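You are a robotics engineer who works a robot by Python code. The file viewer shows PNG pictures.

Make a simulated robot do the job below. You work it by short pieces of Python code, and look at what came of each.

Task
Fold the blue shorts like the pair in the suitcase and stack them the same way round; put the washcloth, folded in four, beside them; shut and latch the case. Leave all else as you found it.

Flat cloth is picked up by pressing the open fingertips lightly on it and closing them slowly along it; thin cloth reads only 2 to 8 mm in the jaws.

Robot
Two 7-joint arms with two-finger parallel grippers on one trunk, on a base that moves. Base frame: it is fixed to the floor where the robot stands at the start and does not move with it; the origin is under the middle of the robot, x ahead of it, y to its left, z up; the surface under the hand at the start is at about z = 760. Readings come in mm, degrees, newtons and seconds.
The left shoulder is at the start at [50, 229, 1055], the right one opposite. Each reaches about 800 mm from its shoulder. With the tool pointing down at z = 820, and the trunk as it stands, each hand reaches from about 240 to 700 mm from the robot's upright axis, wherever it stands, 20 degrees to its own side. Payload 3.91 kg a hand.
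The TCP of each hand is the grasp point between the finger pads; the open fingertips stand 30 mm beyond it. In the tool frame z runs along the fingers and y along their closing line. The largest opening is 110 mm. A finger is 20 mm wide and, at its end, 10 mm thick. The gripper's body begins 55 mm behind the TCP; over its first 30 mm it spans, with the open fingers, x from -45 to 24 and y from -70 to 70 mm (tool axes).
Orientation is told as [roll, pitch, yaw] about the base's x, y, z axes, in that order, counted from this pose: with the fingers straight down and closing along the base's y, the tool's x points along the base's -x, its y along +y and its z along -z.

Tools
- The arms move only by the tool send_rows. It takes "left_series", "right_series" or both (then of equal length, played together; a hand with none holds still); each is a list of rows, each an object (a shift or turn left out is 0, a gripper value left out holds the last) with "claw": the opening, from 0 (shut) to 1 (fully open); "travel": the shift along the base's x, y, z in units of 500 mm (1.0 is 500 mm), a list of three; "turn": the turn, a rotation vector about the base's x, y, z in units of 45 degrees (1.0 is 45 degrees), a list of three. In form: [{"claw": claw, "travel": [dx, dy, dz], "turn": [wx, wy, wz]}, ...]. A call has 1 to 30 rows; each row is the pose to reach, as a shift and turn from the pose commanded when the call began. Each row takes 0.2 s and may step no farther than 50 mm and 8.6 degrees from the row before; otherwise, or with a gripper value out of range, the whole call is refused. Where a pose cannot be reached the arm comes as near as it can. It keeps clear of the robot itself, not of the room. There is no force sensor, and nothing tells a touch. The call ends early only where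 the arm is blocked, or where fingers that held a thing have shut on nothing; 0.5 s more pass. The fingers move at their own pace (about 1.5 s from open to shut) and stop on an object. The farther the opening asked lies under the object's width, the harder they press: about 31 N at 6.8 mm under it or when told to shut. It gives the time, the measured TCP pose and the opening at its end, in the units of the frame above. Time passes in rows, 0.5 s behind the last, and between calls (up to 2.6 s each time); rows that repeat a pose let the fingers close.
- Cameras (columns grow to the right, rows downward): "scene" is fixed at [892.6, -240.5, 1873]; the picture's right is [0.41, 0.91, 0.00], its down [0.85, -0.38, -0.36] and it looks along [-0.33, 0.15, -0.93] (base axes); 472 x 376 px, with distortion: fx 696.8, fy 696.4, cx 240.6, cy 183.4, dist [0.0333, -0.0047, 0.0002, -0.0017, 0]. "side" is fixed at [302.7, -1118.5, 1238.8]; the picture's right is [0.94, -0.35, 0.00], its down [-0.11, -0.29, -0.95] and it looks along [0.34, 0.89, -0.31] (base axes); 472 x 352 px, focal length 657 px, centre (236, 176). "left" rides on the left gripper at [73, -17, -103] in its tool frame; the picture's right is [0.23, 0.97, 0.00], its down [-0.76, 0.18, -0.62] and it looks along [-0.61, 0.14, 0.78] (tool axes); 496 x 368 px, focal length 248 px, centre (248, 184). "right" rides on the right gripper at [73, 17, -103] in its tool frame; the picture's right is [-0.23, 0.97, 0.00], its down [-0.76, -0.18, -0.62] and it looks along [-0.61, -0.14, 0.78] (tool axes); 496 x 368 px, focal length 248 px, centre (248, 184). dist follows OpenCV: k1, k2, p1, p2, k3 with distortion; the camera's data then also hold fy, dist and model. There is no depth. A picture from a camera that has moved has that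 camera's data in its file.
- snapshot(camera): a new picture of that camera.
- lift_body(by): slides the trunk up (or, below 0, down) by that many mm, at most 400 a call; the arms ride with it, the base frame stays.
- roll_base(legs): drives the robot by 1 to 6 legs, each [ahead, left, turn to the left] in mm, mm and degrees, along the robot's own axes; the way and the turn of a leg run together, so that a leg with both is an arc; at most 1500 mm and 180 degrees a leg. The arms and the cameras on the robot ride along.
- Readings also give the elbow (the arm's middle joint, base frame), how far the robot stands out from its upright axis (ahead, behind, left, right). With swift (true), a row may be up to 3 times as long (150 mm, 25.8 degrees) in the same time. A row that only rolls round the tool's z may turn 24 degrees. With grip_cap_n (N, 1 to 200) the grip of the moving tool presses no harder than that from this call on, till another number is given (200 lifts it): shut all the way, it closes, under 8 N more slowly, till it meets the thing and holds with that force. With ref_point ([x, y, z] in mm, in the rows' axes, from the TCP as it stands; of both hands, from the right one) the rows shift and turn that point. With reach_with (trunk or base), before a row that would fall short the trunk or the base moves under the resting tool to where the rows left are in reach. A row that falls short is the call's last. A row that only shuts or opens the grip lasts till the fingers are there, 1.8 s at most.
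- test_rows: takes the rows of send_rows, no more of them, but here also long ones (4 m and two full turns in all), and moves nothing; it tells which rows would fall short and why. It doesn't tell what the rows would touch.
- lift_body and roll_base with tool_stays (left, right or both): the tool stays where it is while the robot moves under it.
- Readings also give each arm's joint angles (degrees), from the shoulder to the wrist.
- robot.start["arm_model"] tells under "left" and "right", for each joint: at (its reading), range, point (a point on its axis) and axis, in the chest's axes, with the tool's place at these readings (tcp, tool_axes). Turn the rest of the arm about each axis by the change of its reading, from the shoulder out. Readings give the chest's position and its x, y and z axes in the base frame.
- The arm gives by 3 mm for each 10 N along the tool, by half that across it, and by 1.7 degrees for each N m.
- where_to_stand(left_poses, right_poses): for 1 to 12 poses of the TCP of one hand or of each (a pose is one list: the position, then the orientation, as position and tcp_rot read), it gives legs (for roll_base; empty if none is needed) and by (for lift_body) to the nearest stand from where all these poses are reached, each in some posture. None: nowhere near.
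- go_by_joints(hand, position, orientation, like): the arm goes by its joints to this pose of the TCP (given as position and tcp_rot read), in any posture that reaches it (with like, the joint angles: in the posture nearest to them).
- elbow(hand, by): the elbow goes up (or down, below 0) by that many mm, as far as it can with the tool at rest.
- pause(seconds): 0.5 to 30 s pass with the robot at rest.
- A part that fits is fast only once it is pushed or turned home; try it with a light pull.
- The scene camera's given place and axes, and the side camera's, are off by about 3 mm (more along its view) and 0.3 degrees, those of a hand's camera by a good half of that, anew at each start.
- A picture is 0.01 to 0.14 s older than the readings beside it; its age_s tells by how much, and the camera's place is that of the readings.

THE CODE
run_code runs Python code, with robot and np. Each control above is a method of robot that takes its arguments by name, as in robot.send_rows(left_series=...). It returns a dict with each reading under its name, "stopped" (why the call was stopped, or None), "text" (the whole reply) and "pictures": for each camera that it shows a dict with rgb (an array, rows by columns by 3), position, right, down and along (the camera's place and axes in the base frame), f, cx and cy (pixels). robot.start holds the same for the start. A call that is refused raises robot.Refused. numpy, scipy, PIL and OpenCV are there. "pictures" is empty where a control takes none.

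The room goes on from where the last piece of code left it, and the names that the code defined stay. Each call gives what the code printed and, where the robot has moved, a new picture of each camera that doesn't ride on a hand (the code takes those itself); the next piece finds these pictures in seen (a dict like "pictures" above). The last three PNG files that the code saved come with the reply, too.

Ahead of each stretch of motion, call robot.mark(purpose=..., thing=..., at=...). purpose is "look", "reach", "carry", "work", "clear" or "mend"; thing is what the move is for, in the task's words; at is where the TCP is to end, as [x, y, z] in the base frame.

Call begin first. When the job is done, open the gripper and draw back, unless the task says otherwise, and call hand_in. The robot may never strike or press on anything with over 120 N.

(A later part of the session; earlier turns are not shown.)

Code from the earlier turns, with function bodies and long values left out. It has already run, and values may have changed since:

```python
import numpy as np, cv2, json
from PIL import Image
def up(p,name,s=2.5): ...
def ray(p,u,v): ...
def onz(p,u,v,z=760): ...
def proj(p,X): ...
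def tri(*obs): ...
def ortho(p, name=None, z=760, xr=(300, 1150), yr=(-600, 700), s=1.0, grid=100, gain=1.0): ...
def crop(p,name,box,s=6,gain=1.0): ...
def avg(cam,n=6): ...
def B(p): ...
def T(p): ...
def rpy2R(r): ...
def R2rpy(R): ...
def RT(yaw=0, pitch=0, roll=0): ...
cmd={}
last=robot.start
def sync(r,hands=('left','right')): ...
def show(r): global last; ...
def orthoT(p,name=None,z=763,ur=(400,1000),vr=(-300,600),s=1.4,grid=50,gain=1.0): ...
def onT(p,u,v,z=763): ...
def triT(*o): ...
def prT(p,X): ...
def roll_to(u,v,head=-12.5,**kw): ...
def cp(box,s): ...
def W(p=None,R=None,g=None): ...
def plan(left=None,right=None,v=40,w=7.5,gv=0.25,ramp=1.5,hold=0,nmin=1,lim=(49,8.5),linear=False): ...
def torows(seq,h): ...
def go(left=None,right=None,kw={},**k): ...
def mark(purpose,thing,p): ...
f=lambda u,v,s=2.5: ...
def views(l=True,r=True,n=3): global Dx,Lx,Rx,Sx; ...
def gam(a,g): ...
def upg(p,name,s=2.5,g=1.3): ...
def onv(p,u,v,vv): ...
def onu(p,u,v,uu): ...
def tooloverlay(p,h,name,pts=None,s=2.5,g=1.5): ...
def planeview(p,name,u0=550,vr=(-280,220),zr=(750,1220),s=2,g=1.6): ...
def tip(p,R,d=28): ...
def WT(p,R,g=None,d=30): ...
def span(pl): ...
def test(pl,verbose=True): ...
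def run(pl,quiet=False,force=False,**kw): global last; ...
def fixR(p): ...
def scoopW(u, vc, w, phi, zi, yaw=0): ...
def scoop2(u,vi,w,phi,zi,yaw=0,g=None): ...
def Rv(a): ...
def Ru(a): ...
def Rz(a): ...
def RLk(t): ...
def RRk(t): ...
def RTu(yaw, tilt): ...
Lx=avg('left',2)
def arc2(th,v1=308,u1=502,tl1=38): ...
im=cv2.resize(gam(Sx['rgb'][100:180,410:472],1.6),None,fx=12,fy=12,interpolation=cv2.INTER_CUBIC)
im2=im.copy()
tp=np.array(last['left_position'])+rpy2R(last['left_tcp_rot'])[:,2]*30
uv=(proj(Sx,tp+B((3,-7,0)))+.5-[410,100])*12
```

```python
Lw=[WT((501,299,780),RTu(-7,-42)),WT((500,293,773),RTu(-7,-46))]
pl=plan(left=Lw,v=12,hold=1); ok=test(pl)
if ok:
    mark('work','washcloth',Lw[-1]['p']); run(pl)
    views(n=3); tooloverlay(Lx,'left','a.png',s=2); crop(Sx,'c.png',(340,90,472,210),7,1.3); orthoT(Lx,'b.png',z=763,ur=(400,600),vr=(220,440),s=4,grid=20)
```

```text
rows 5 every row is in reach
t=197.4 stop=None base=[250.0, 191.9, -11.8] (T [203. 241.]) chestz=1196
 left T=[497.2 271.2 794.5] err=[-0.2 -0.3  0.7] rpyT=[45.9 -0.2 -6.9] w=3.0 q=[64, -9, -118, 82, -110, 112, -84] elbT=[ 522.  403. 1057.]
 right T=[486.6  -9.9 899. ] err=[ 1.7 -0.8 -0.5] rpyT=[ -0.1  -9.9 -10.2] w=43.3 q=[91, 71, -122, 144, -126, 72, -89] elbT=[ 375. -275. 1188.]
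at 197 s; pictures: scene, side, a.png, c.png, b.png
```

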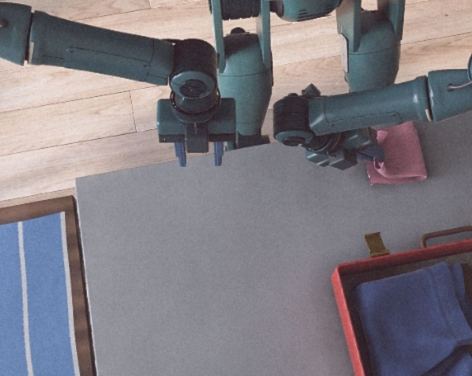

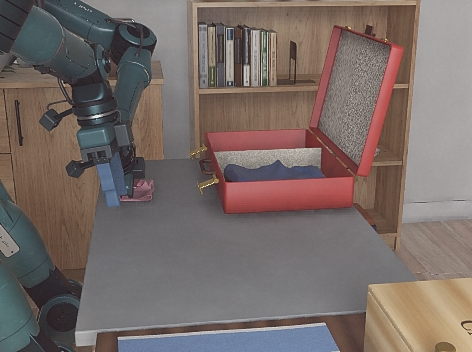

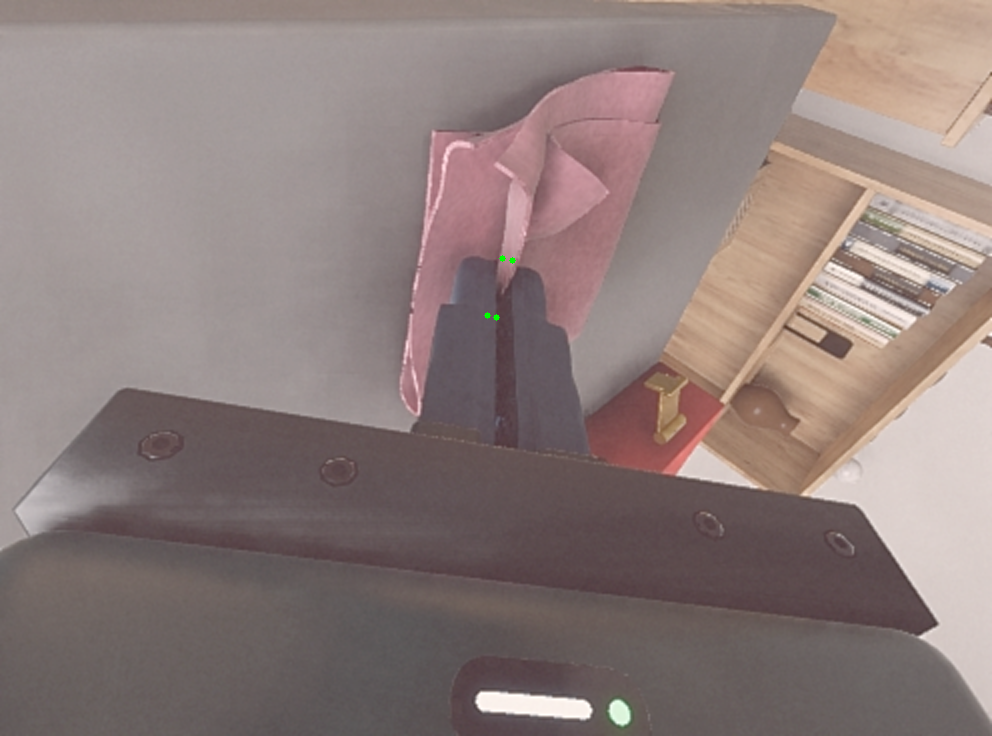

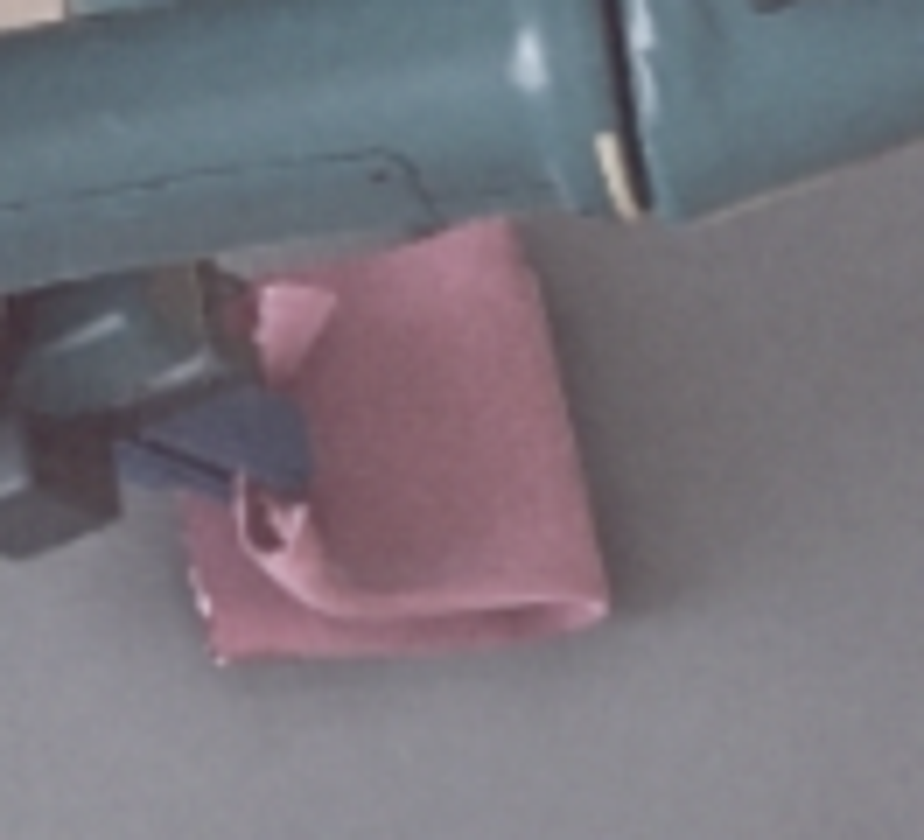

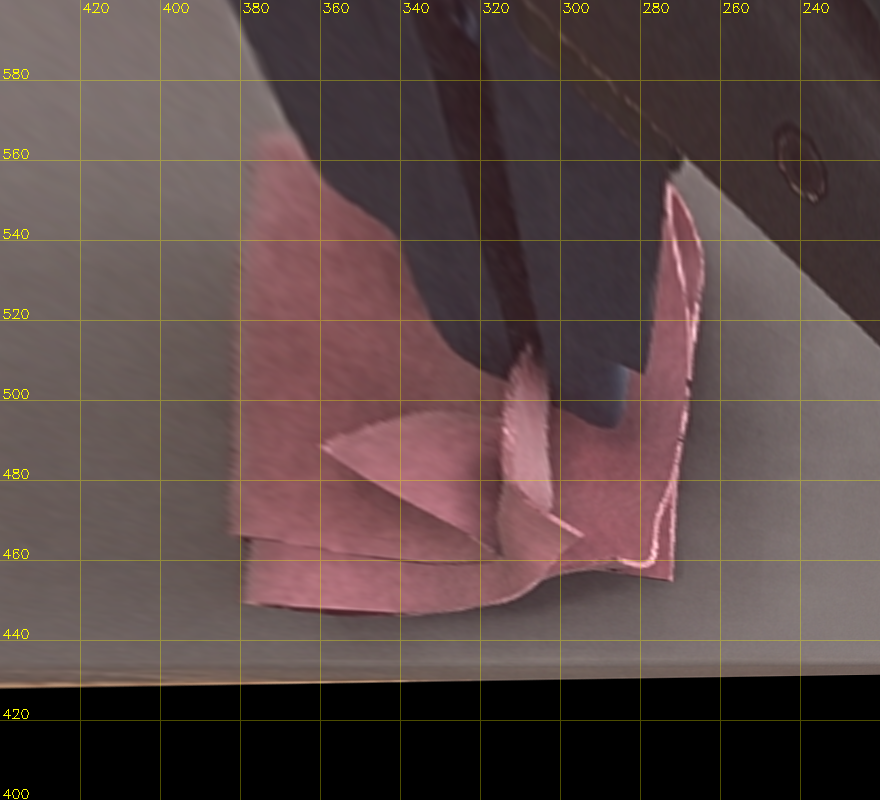

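```python
print('corner',triT((Lx,608/2,192/2),(Sx,340+335/7,90+293/7)))
print('fold far',triT((Lx,580/2,338/2),(Sx,340+605/7,90+608/7)),'fold near',triT((Lx,672/2,72/2),(Sx,340+508/7,90+220/7)))
print('right far',triT((Lx,417/2,413/2),(Sx,340+220/7,90+660/7)))
orthoT(Sx,'c.png',z=765,ur=(400,600),vr=(220,440),s=4,grid=20,gain=1.3); crop(Dx,'a.png',(110,160,170,215),14,1.3)
```

```text
corner (array([467.3, 309.7, 789.2]), [1.4, 1.4])
fold far (array([554.4, 357. , 771.7]), [1.9, 1.9]) fold near (array([447.8, 364. , 769. ]), [1.3, 1.3])
right far (array([547. , 265.3, 766.3]), [3.6, 3.6])
at 197 s; pictures: c.png, a.png
```

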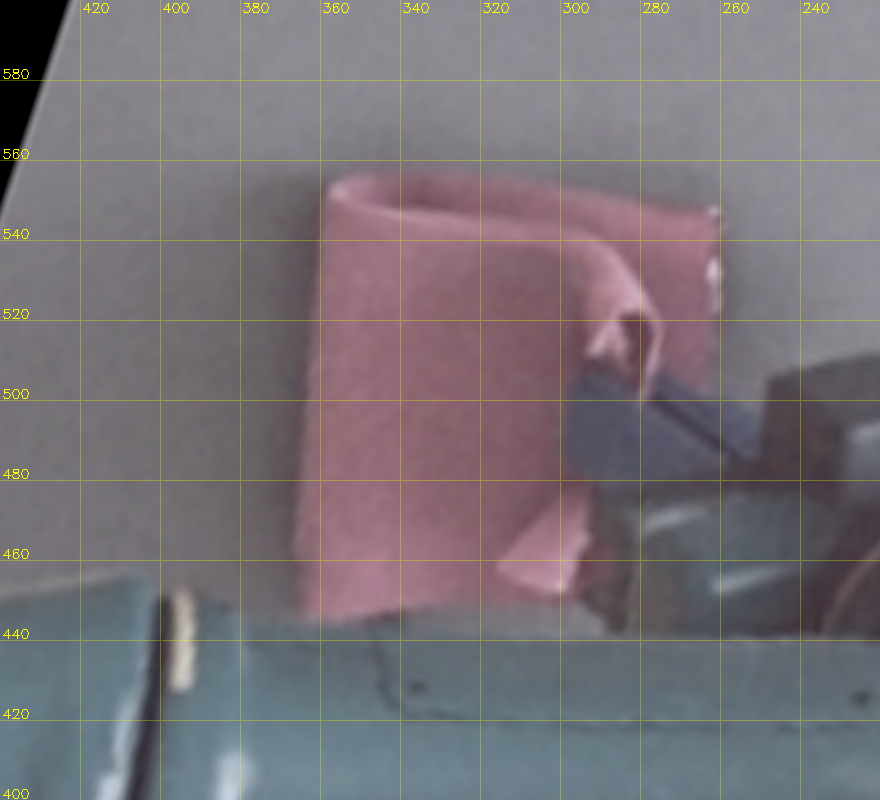

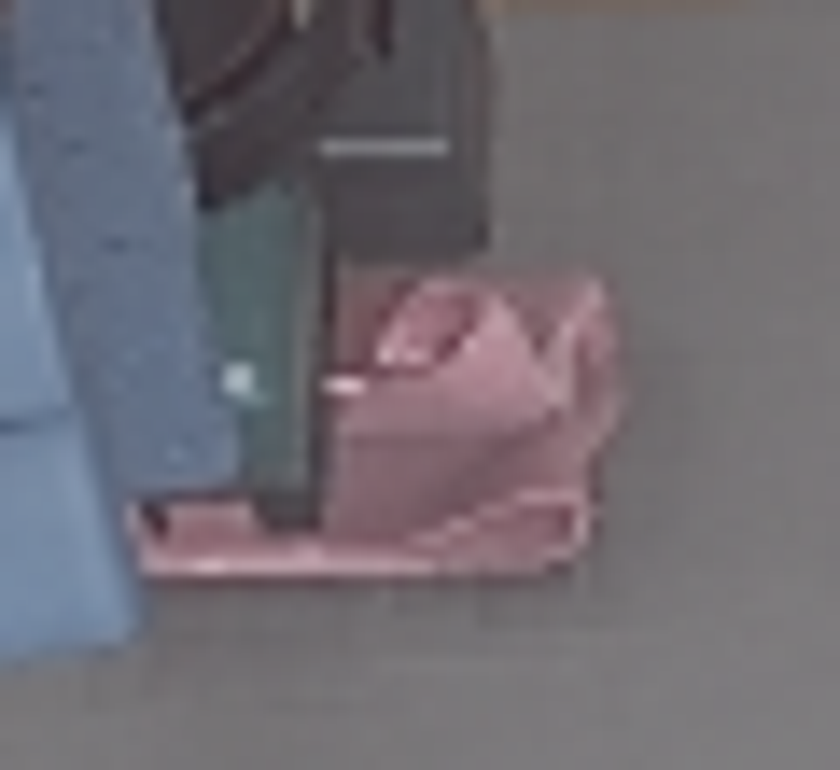

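```python
Lw=[WT((501,289,777),RTu(-7,-40),0.13),WT((502,264,774),RTu(-7,-24),0.17),WT((502,258,800),RTu(-7,-18),0.25),WT((503,330,835),RTu(-5,-4),0.45)]
pl=plan(left=Lw,v=[8,12,25,35],gv=[0.06,0.06,0.1,0.1][0],ramp=0.8); ok=test(pl)
if ok:
    mark('clear','washcloth',Lw[-1]['p']); run(pl)
    views(n=3); tooloverlay(Lx,'left','a.png',s=2); crop(Dx,'c.png',(110,160,170,215),14,1.3); orthoT(Lx,'b.png',z=765,ur=(400,600),vr=(220,440),s=4,grid=20)
```

```text
rows 10 every row is in reach
t=199.9 stop=None base=[250.0, 191.9, -11.8] (T [203. 241.]) chestz=1196
 left T=[502.3 326.6 866.2] err=[-0.5 -1.4  1.3] rpyT=[ 4.   0.  -4.9] w=49.0 q=[77, 29, -106, 123, -113, 82, -87] elbT=[ 522.  606. 1125.]
 right T=[486.7 -10.3 898.9] err=[ 1.8 -1.2 -0.6] rpyT=[ -0.1  -9.9 -10.2] w=43.3 q=[92, 71, -122, 144, -126, 72, -89] elbT=[ 375. -275. 1188.]
at 200 s; pictures: scene, side, a.png, c.png, b.png
```

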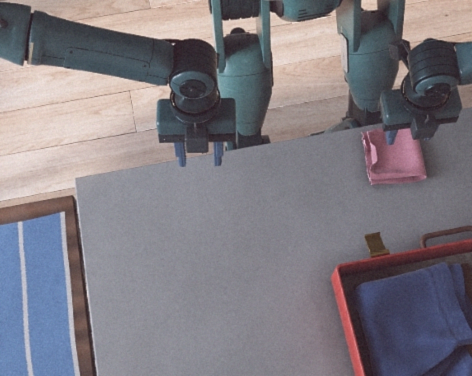

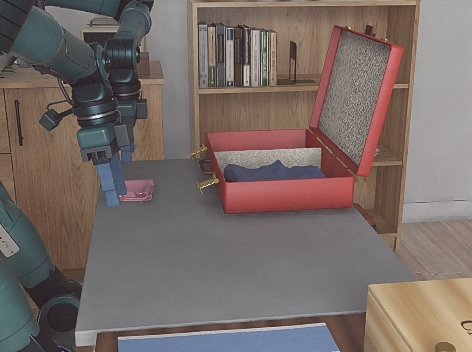

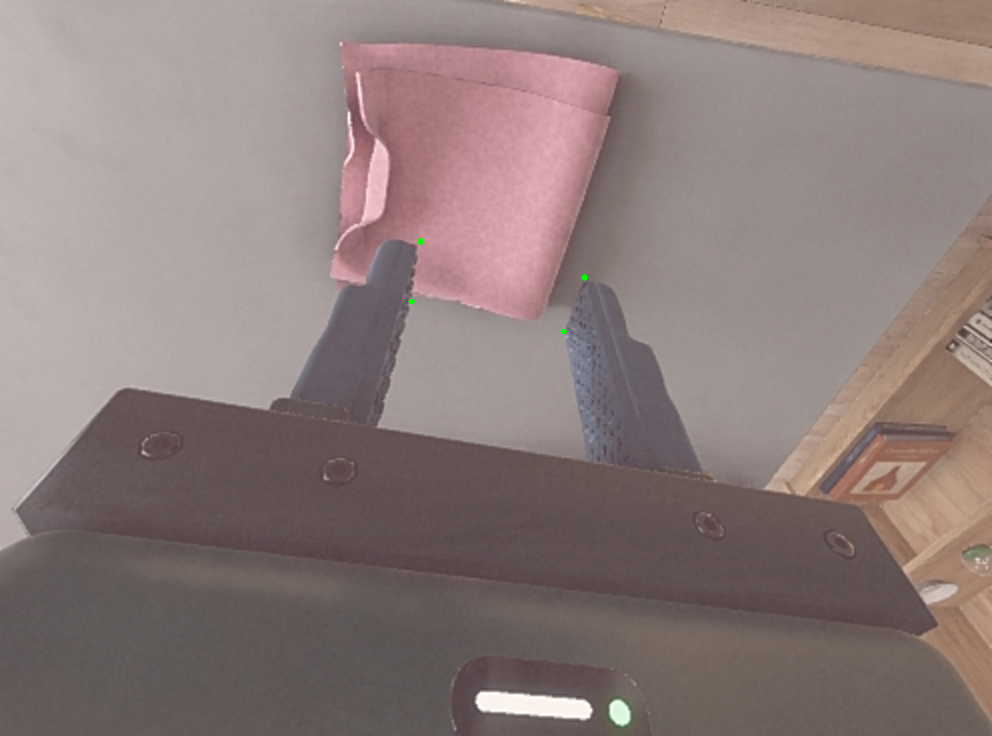

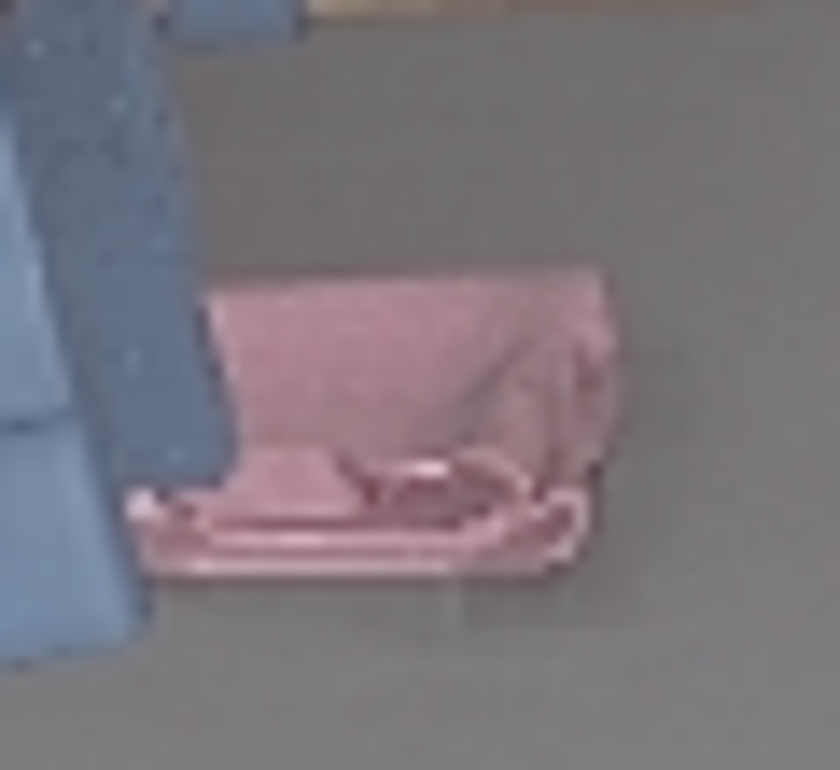

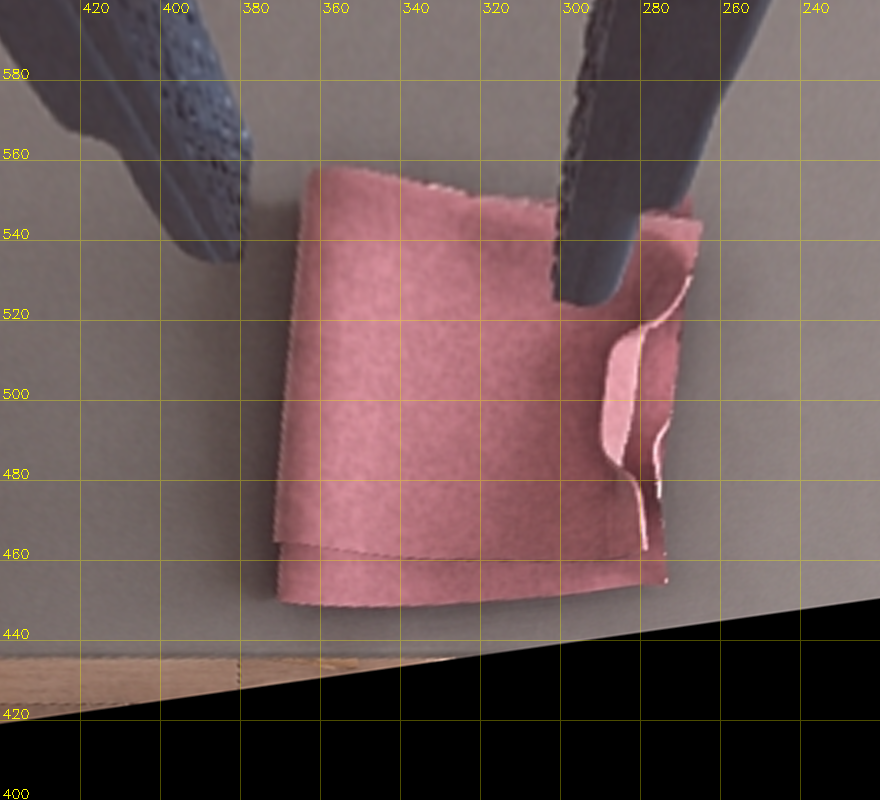

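```python
L_q,S_q,D_q=Lx,Sx,Dx
orthoT(Sx,'c.png',z=765,ur=(400,600),vr=(220,440),s=4,grid=20,gain=1.3)
```

```text
at 200 s; pictures: c.png
```

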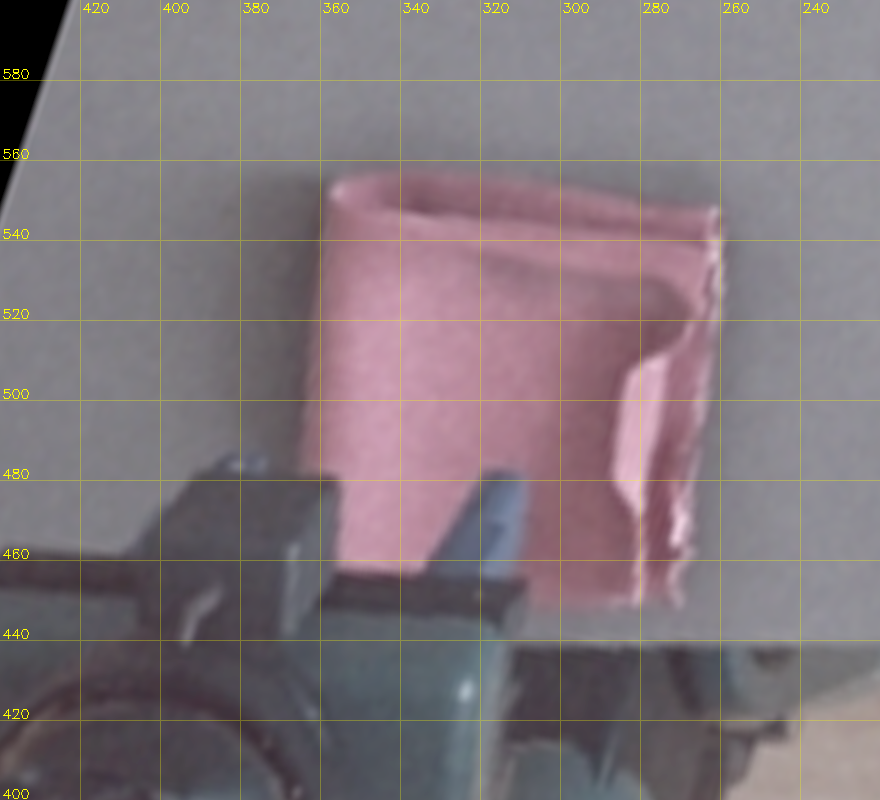

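```python
Z0=759.5
Lw=[scoop2(503,338,47,4,790,-4.5),scoop2(503,338,46,5,Z0+4.9-2.5,-4.5)]
pl=plan(left=Lw,v=[30,14],hold=1); ok=test(pl)
if ok:
    mark('reach','washcloth',Lw[-1]['p']); run(pl)
    Lx=avg('left',2); tooloverlay(Lx,'left','a.png',s=2)
    if 0.5<T(np.array(last['left_position'])-cmd['left'][0])[2]<6:
        Lw=[scoop2(503,338,34,6,Z0+4.6-2.5,-4.5),scoop2(503,338,19,11,Z0+5.5-2.5,-4.5)]
        mark('work','washcloth',Lw[-1]['p']); go(left=Lw,v=7,gv=0.055,ramp=0.5,linear=True)
        views(n=2); tooloverlay(Lx,'left','b.png',s=2); crop(Sx,'c.png',(340,90,472,210),7,1.3)
```

```text
rows 7 every row is in reach
t=201.4 stop=None base=[249.9, 191.9, -11.8] (T [202. 241.]) chestz=1196
 left T=[504.3 363.1 792.1] err=[-0.7 -0.4  2.3] rpyT=[-5.1  0.2 -4.5] w=46.0 q=[68, 40, -111, 119, -123, 65, -97] elbT=[ 479.  656. 1096.]
 right T=[486.3 -10.1 899.2] err=[ 1.4 -1.  -0.3] rpyT=[ -0.1 -10.  -10.2] w=43.3 q=[92, 71, -122, 144, -126, 72, -89] elbT=[ 375. -275. 1188.]
t=202.9 stop=None base=[250.0, 191.9, -11.8] (T [203. 241.]) chestz=1196
 left T=[503.9 353.3 792.5] err=[-0.3  0.3  2.4] rpyT=[-10.6  -0.2  -4.3] w=18.2 q=[66, 42, -110, 119, -123, 59, -99] elbT=[ 470.  665. 1093.]
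 right T=[486.5  -9.9 899. ] err=[ 1.6 -0.8 -0.5] rpyT=[ -0.1  -9.9 -10.2] w=43.3 q=[92, 71, -122, 144, -126, 72, -89] elbT=[ 375. -275. 1188.]
at 203 s; pictures: scene, side, a.png, b.png, c.png
```

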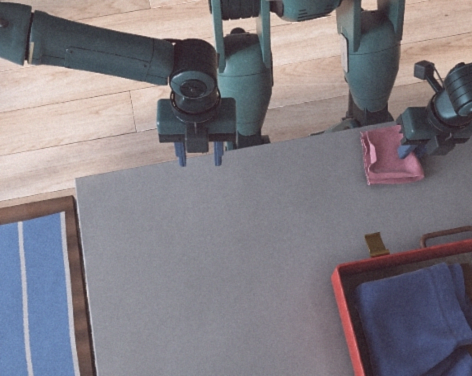

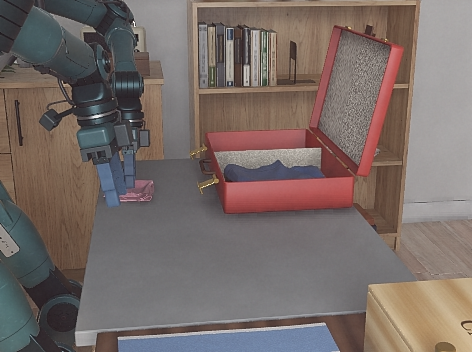

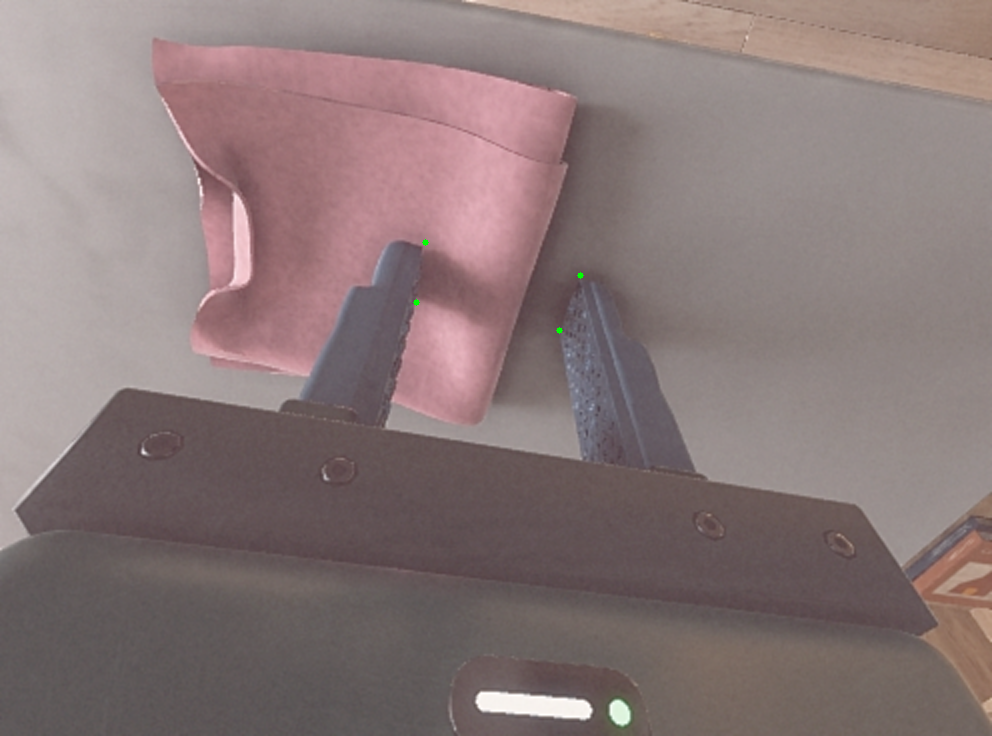

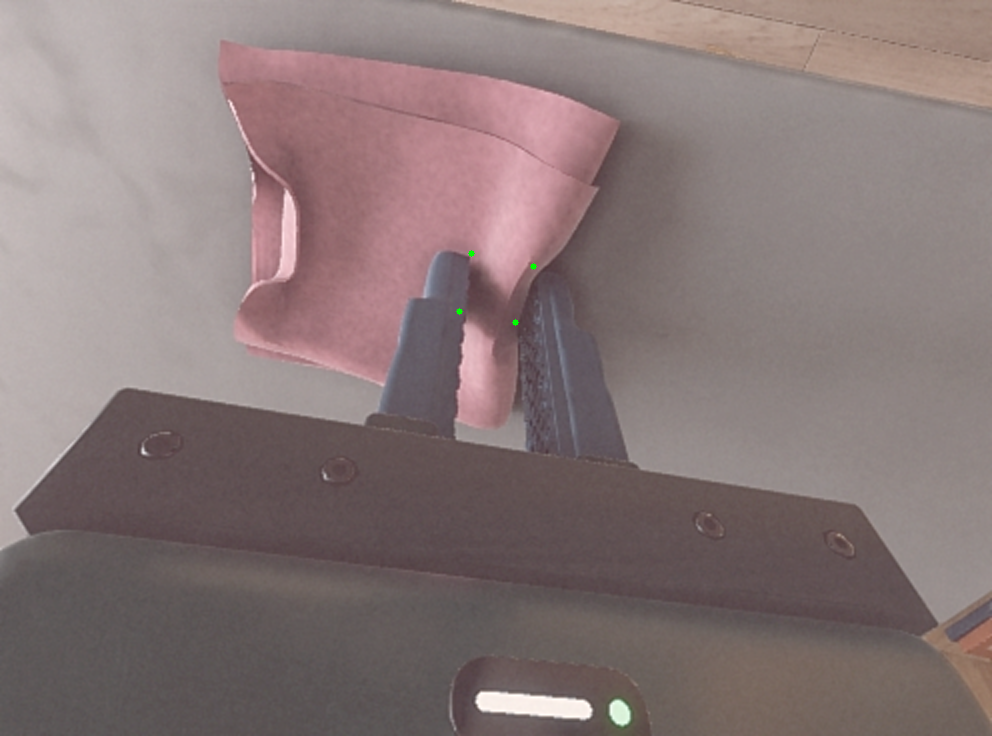

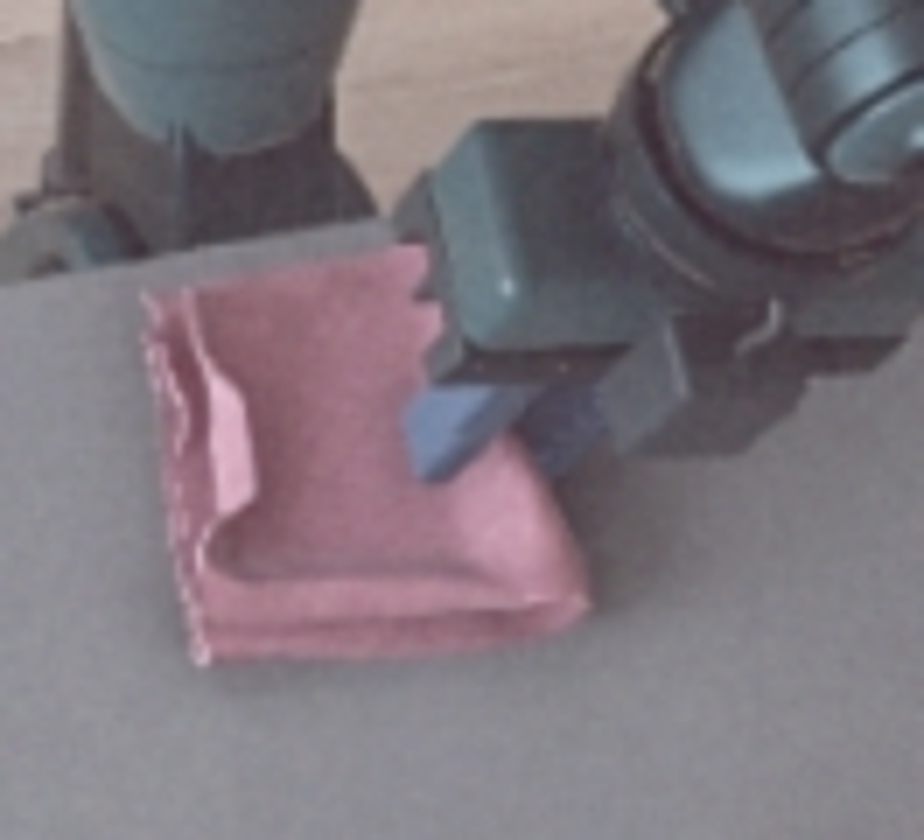

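```python
Lw=[scoop2(503,338.5,11,13,Z0+4.7-2.5,-4.5),scoop2(503,339,5,16,Z0+4.3-2.5,-4.5,g=0.0)]
go(left=Lw,v=7,gv=0.055,ramp=0.5,linear=True,hold=1)
views(n=2); tooloverlay(Lx,'left','b.png',s=2); crop(Sx,'c.png',(340,90,472,210),7,1.3)
```

```text
t=203.9 stop=None base=[250.0, 191.9, -11.8] (T [203. 241.]) chestz=1196
 left T=[503.1 348.8 791.7] err=[-0.7 -0.9  2.3] rpyT=[-15.9   0.   -4.5] w=4.2 q=[65, 44, -109, 119, -122, 54, -102] elbT=[ 462.  674. 1092.]
 right T=[486.5  -9.9 899.1] err=[ 1.6 -0.8 -0.4] rpyT=[ -0.1  -9.9 -10.2] w=43.3 q=[92, 71, -122, 144, -126, 72, -89] elbT=[ 375. -275. 1188.]
at 204 s; pictures: scene, side, b.png, c.png
```

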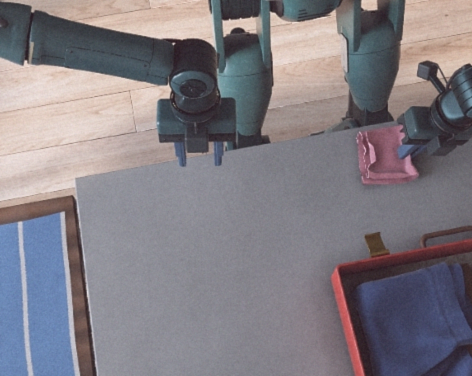

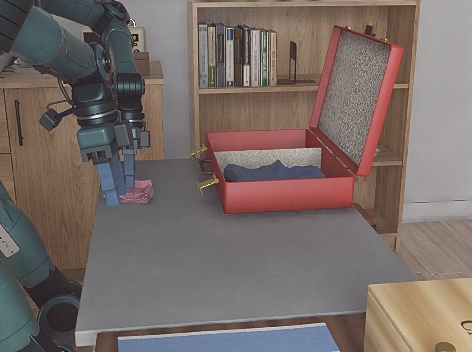

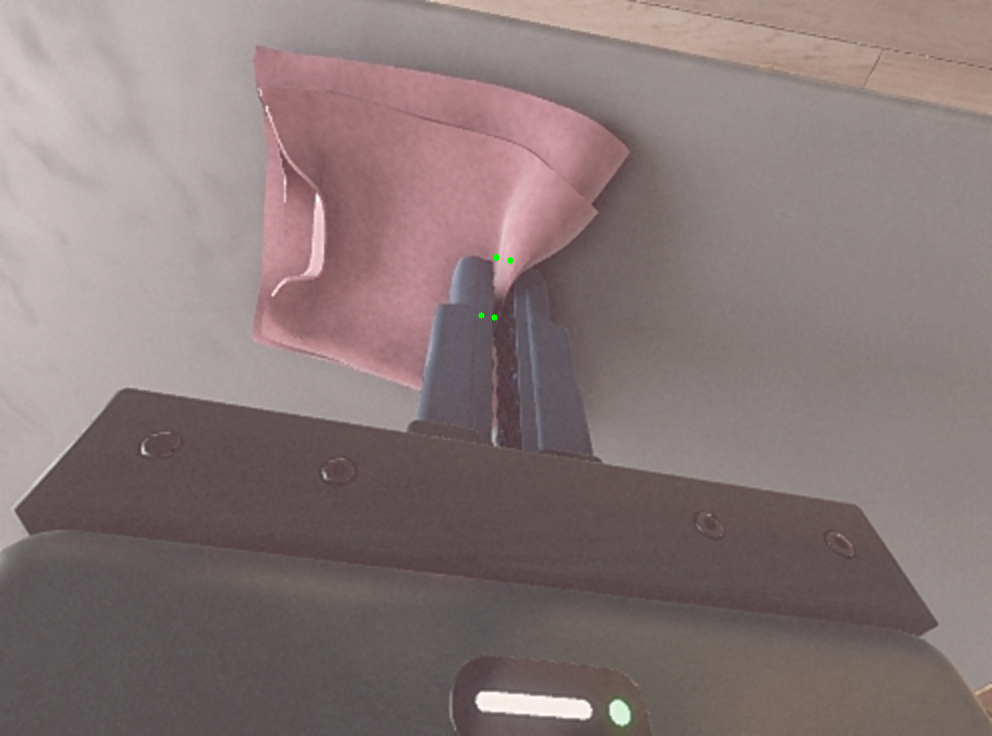

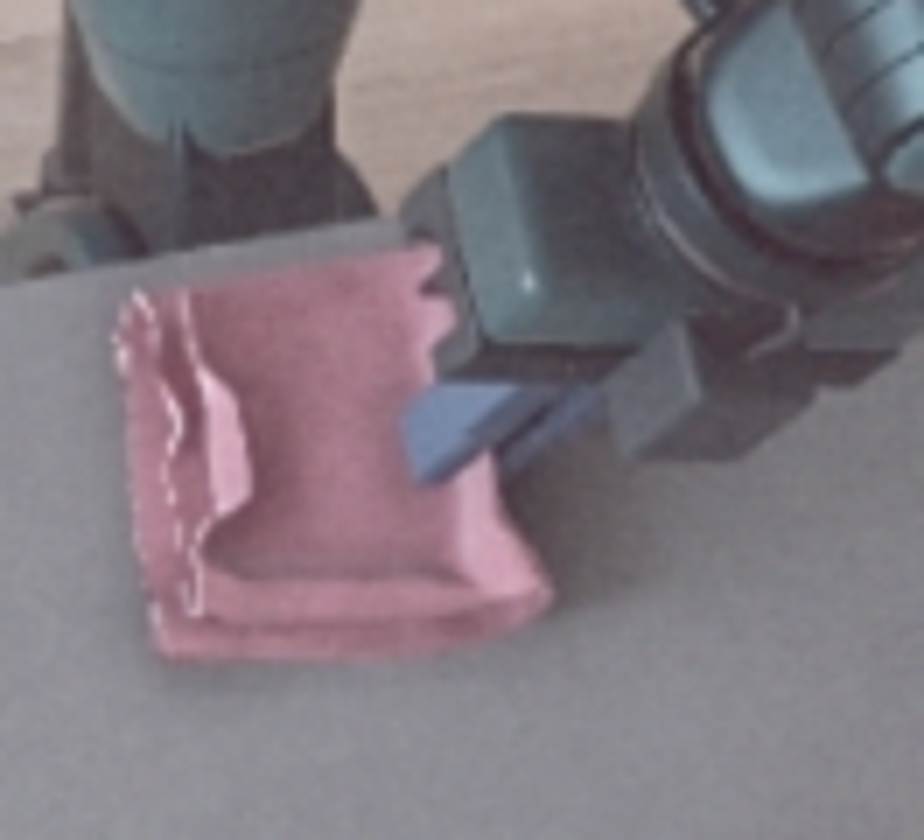

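```python
Lw=[WT((504,335,800),RTu(-4.5,14)),WT((510,335,860),RTu(0,10)),WT((570,380,925),RTu(30,10)),WT((720,460,935),RTu(75,10)),WT((835,477,915),RTu(90,12))]
land=[WT((872,477,860),RTu(90,14)),WT((850,477,815),RTu(90,18)),WT((815,477,774),RTu(90,28))]
ok=test(plan(left=Lw+land,v=35))
if ok:
    mark('carry','washcloth',Lw[-1]['p']); go(left=Lw,v=[20,26,32,36,30],hold=1)
    views(n=2); tooloverlay(Lx,'left','a.png',s=2,pts=[(692,406,762),(944,406,762),(944,548,762),(692,548,762),(815,477,762)]); crop(Dx,'c.png',(190,20,400,220),4.5,1.2)
```

```text
rows 23 every row is in reach
t=208.4 stop=None base=[250.0, 191.9, -11.8] (T [203. 241.]) chestz=1194
 left T=[828.1 476.5 944.7] err=[-0.7 -0.5  0.4] rpyT=[-12.    0.1  90. ] w=3.4 q=[84, 32, -91, 64, -100, 74, -57] elbT=[ 524.  616. 1163.]
 right T=[486.6  -9.9 899. ] err=[ 1.7 -0.8 -0.5] rpyT=[ -0.1  -9.9 -10.2] w=43.3 q=[92, 71, -122, 144, -126, 72, -89] elbT=[ 375. -276. 1187.]
Traceback (most recent call last):
  File "code99", line 6, in <module>
    views(n=2); tooloverlay(Lx,'left','a.png',s=2,pts=[(692,406,762),(944,406,762),(944,548,762),(692,548,762),(815,477,762)]); crop(Dx,'c.png',(190,20,400,220),4.5,1.2)
                                                                                                                                ~~~~^^^^^^^^^^^^^^^^^^^^^^^^^^^^^^^^^^^^^
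  File "code2", line 48, in crop
    im=Image.fromarray(a).crop(box); im=im.resize((im.width*s,im.height*s),Image.BICUBIC); im.save(name)
                                        ~~~~~~~~~^^^^^^^^^^^^^^^^^^^^^^^^^^^^^^^^^^^^^^^^
TypeError: 'float' object cannot be interpreted as an integer
at 209 s; pictures: scene, side, a.png
```

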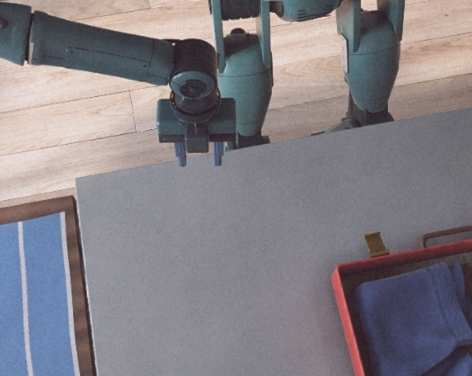

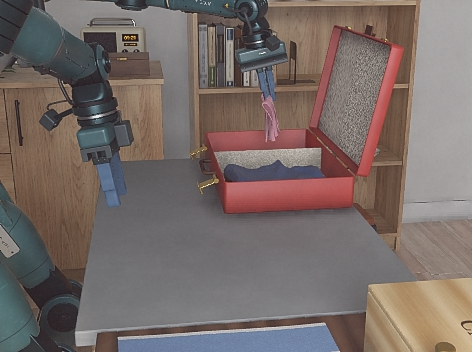

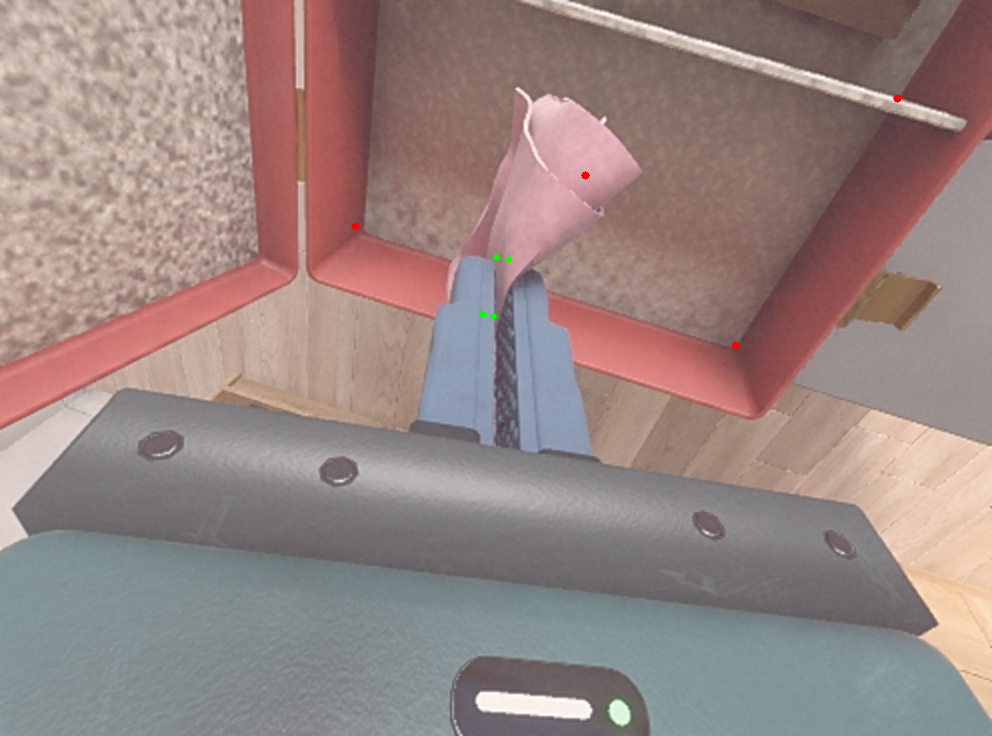

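```python
Dx=avg('side',6); crop(Dx,'c.png',(235,55,315,155),10,1.2); crop(Lx,'a.png',(200,30,340,170),6,1.0)
orthoT(Lx,'b.png',z=762,ur=(660,980),vr=(360,600),s=2.8,grid=20)
L_over=Lx
```

```text
at 209 s; pictures: c.png, a.png, b.png
```

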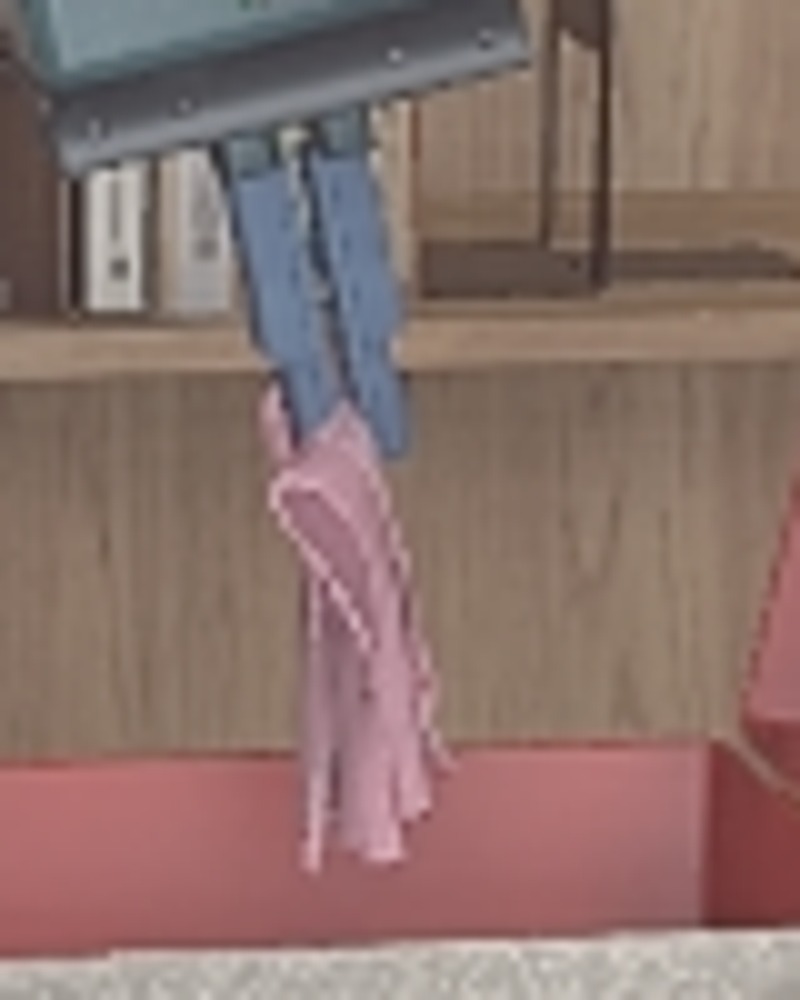

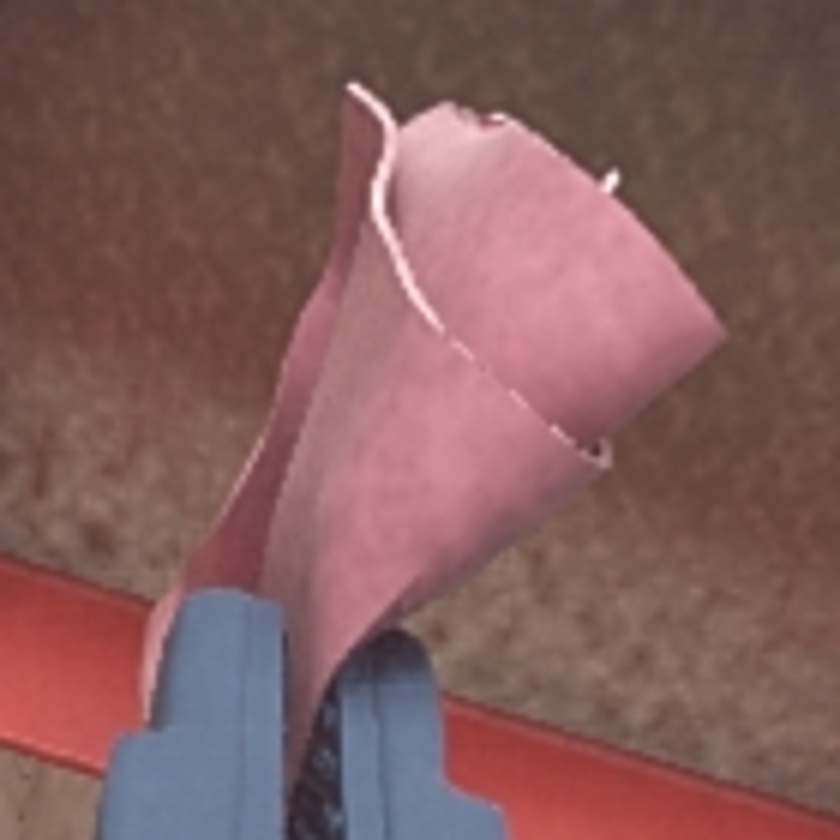

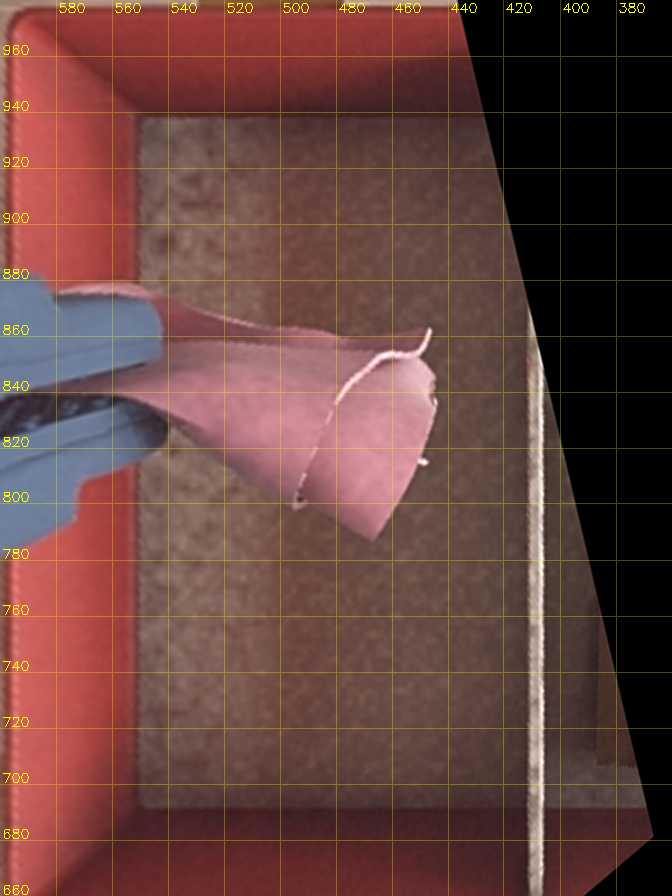

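```python
land=[WT((880,478,878),RTu(90,12)),WT((873,478,850),RTu(90,12)),WT((845,478,825),RTu(90,14)),WT((815,478,798),RTu(90,19)),WT((793,478,777),RTu(90,24))]
pl=plan(left=land,v=[24,16,16,16,12],hold=1); ok=test(pl)
if ok:
    mark('carry','washcloth',land[-1]['p']); run(pl)
    views(n=2); tooloverlay(Lx,'left','a.png',s=2); crop(Dx,'c.png',(190,60,400,220),4,1.2)
```

```text
rows 15 every row is in reach
t=211.9 stop=None base=[250.0, 191.9, -11.8] (T [203. 241.]) chestz=1194
 left T=[780.6 477.4 804.5] err=[-0.2 -0.6  0.1] rpyT=[-23.8   0.1  90.3] w=3.4 q=[69, 39, -98, 78, -123, 51, -36] elbT=[ 488.  648. 1100.]
 right T=[486.6 -10.1 898.9] err=[ 1.8 -1.  -0.6] rpyT=[ -0.1  -9.9 -10.2] w=43.3 q=[92, 71, -122, 144, -126, 72, -89] elbT=[ 375. -276. 1187.]
at 212 s; pictures: scene, side, a.png, c.png
```

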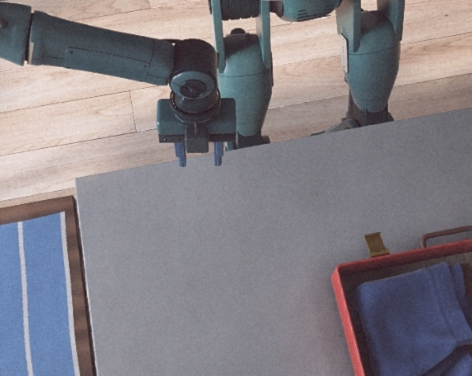

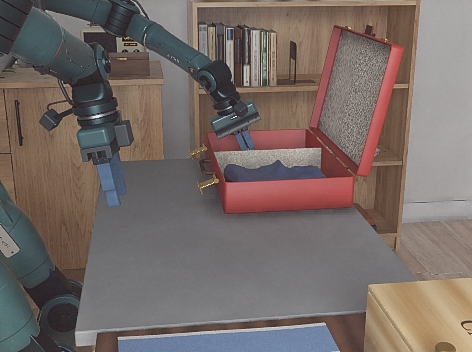

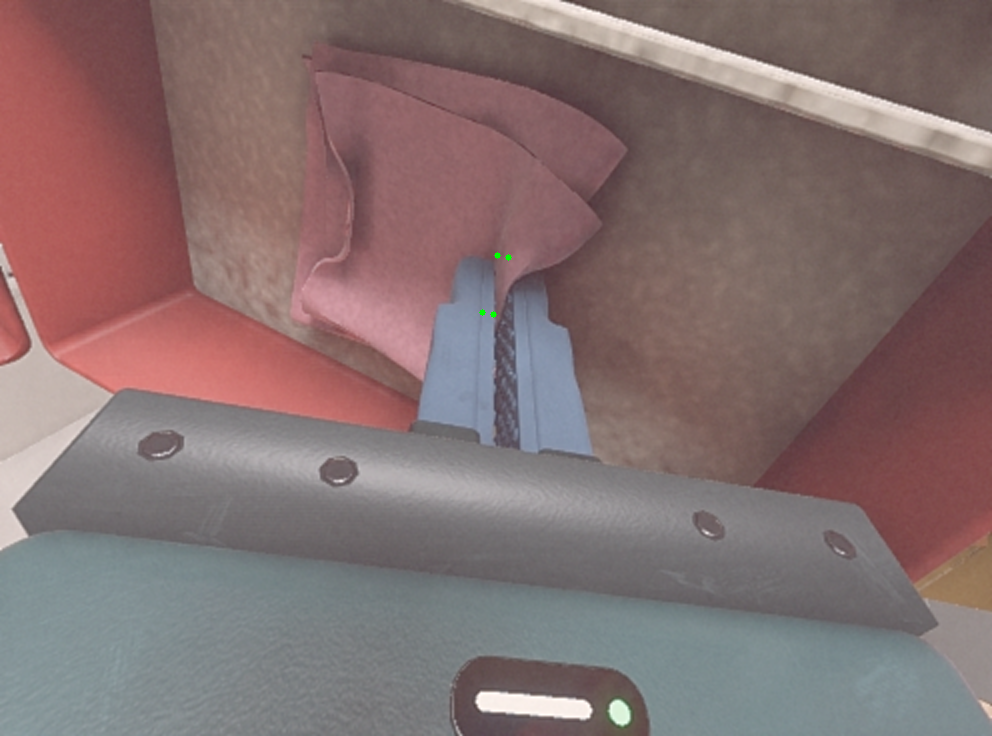

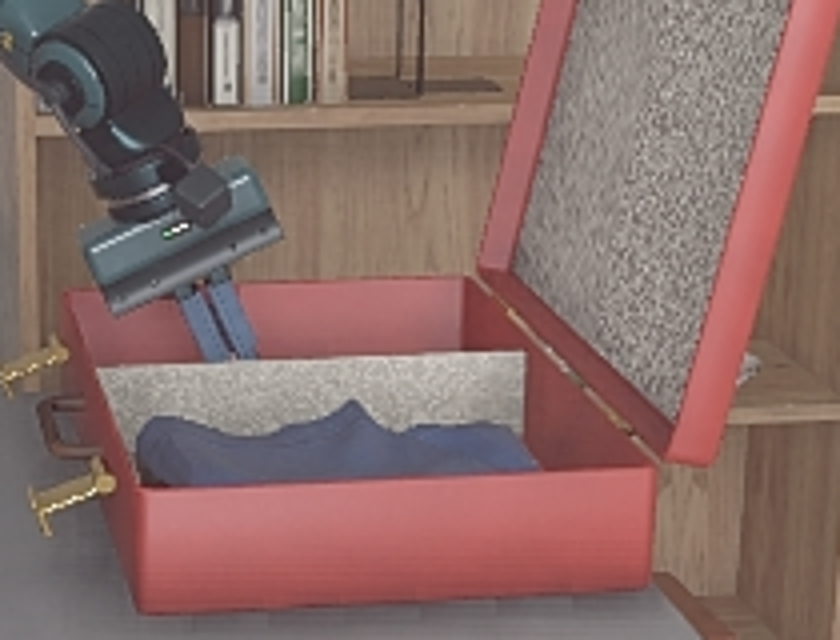

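```python
Lw=[WT((787,478,773),RTu(90,25),0.03),WT((780,478,774),RTu(90,20),0.15),WT((768,478,785),RTu(90,12),0.2),WT((775,476,830),RTu(92,8),0.3),WT((800,470,880),RTu(100,15),0.4)]
pl=plan(left=Lw,v=[8,8,12,25,35],gv=0.07,ramp=0.8); ok=test(pl)
if ok:
    mark('clear','washcloth',Lw[-1]['p']); run(pl)
    views(n=3); tooloverlay(Lx,'left','a.png',s=2); orthoT(Lx,'b.png',z=768,ur=(680,960),vr=(380,580),s=3.4,grid=20,gain=1.3)
```

```text
rows 8 every row is in reach
t=214.2 stop=None base=[250.0, 191.9, -11.8] (T [203. 241.]) chestz=1195
 left T=[792.1 467.9 909.6] err=[-0.3 -0.7  0.6] rpyT=[-15.1   0.3 100.1] w=43.7 q=[81, 36, -95, 77, -107, 69, -35] elbT=[ 509.  638. 1153.]
 right T=[486.6  -9.9 899. ] err=[ 1.7 -0.8 -0.5] rpyT=[ -0.1  -9.9 -10.2] w=43.3 q=[92, 71, -122, 144, -126, 72, -89] elbT=[ 375. -275. 1188.]
at 214 s; pictures: scene, side, a.png, b.png
```

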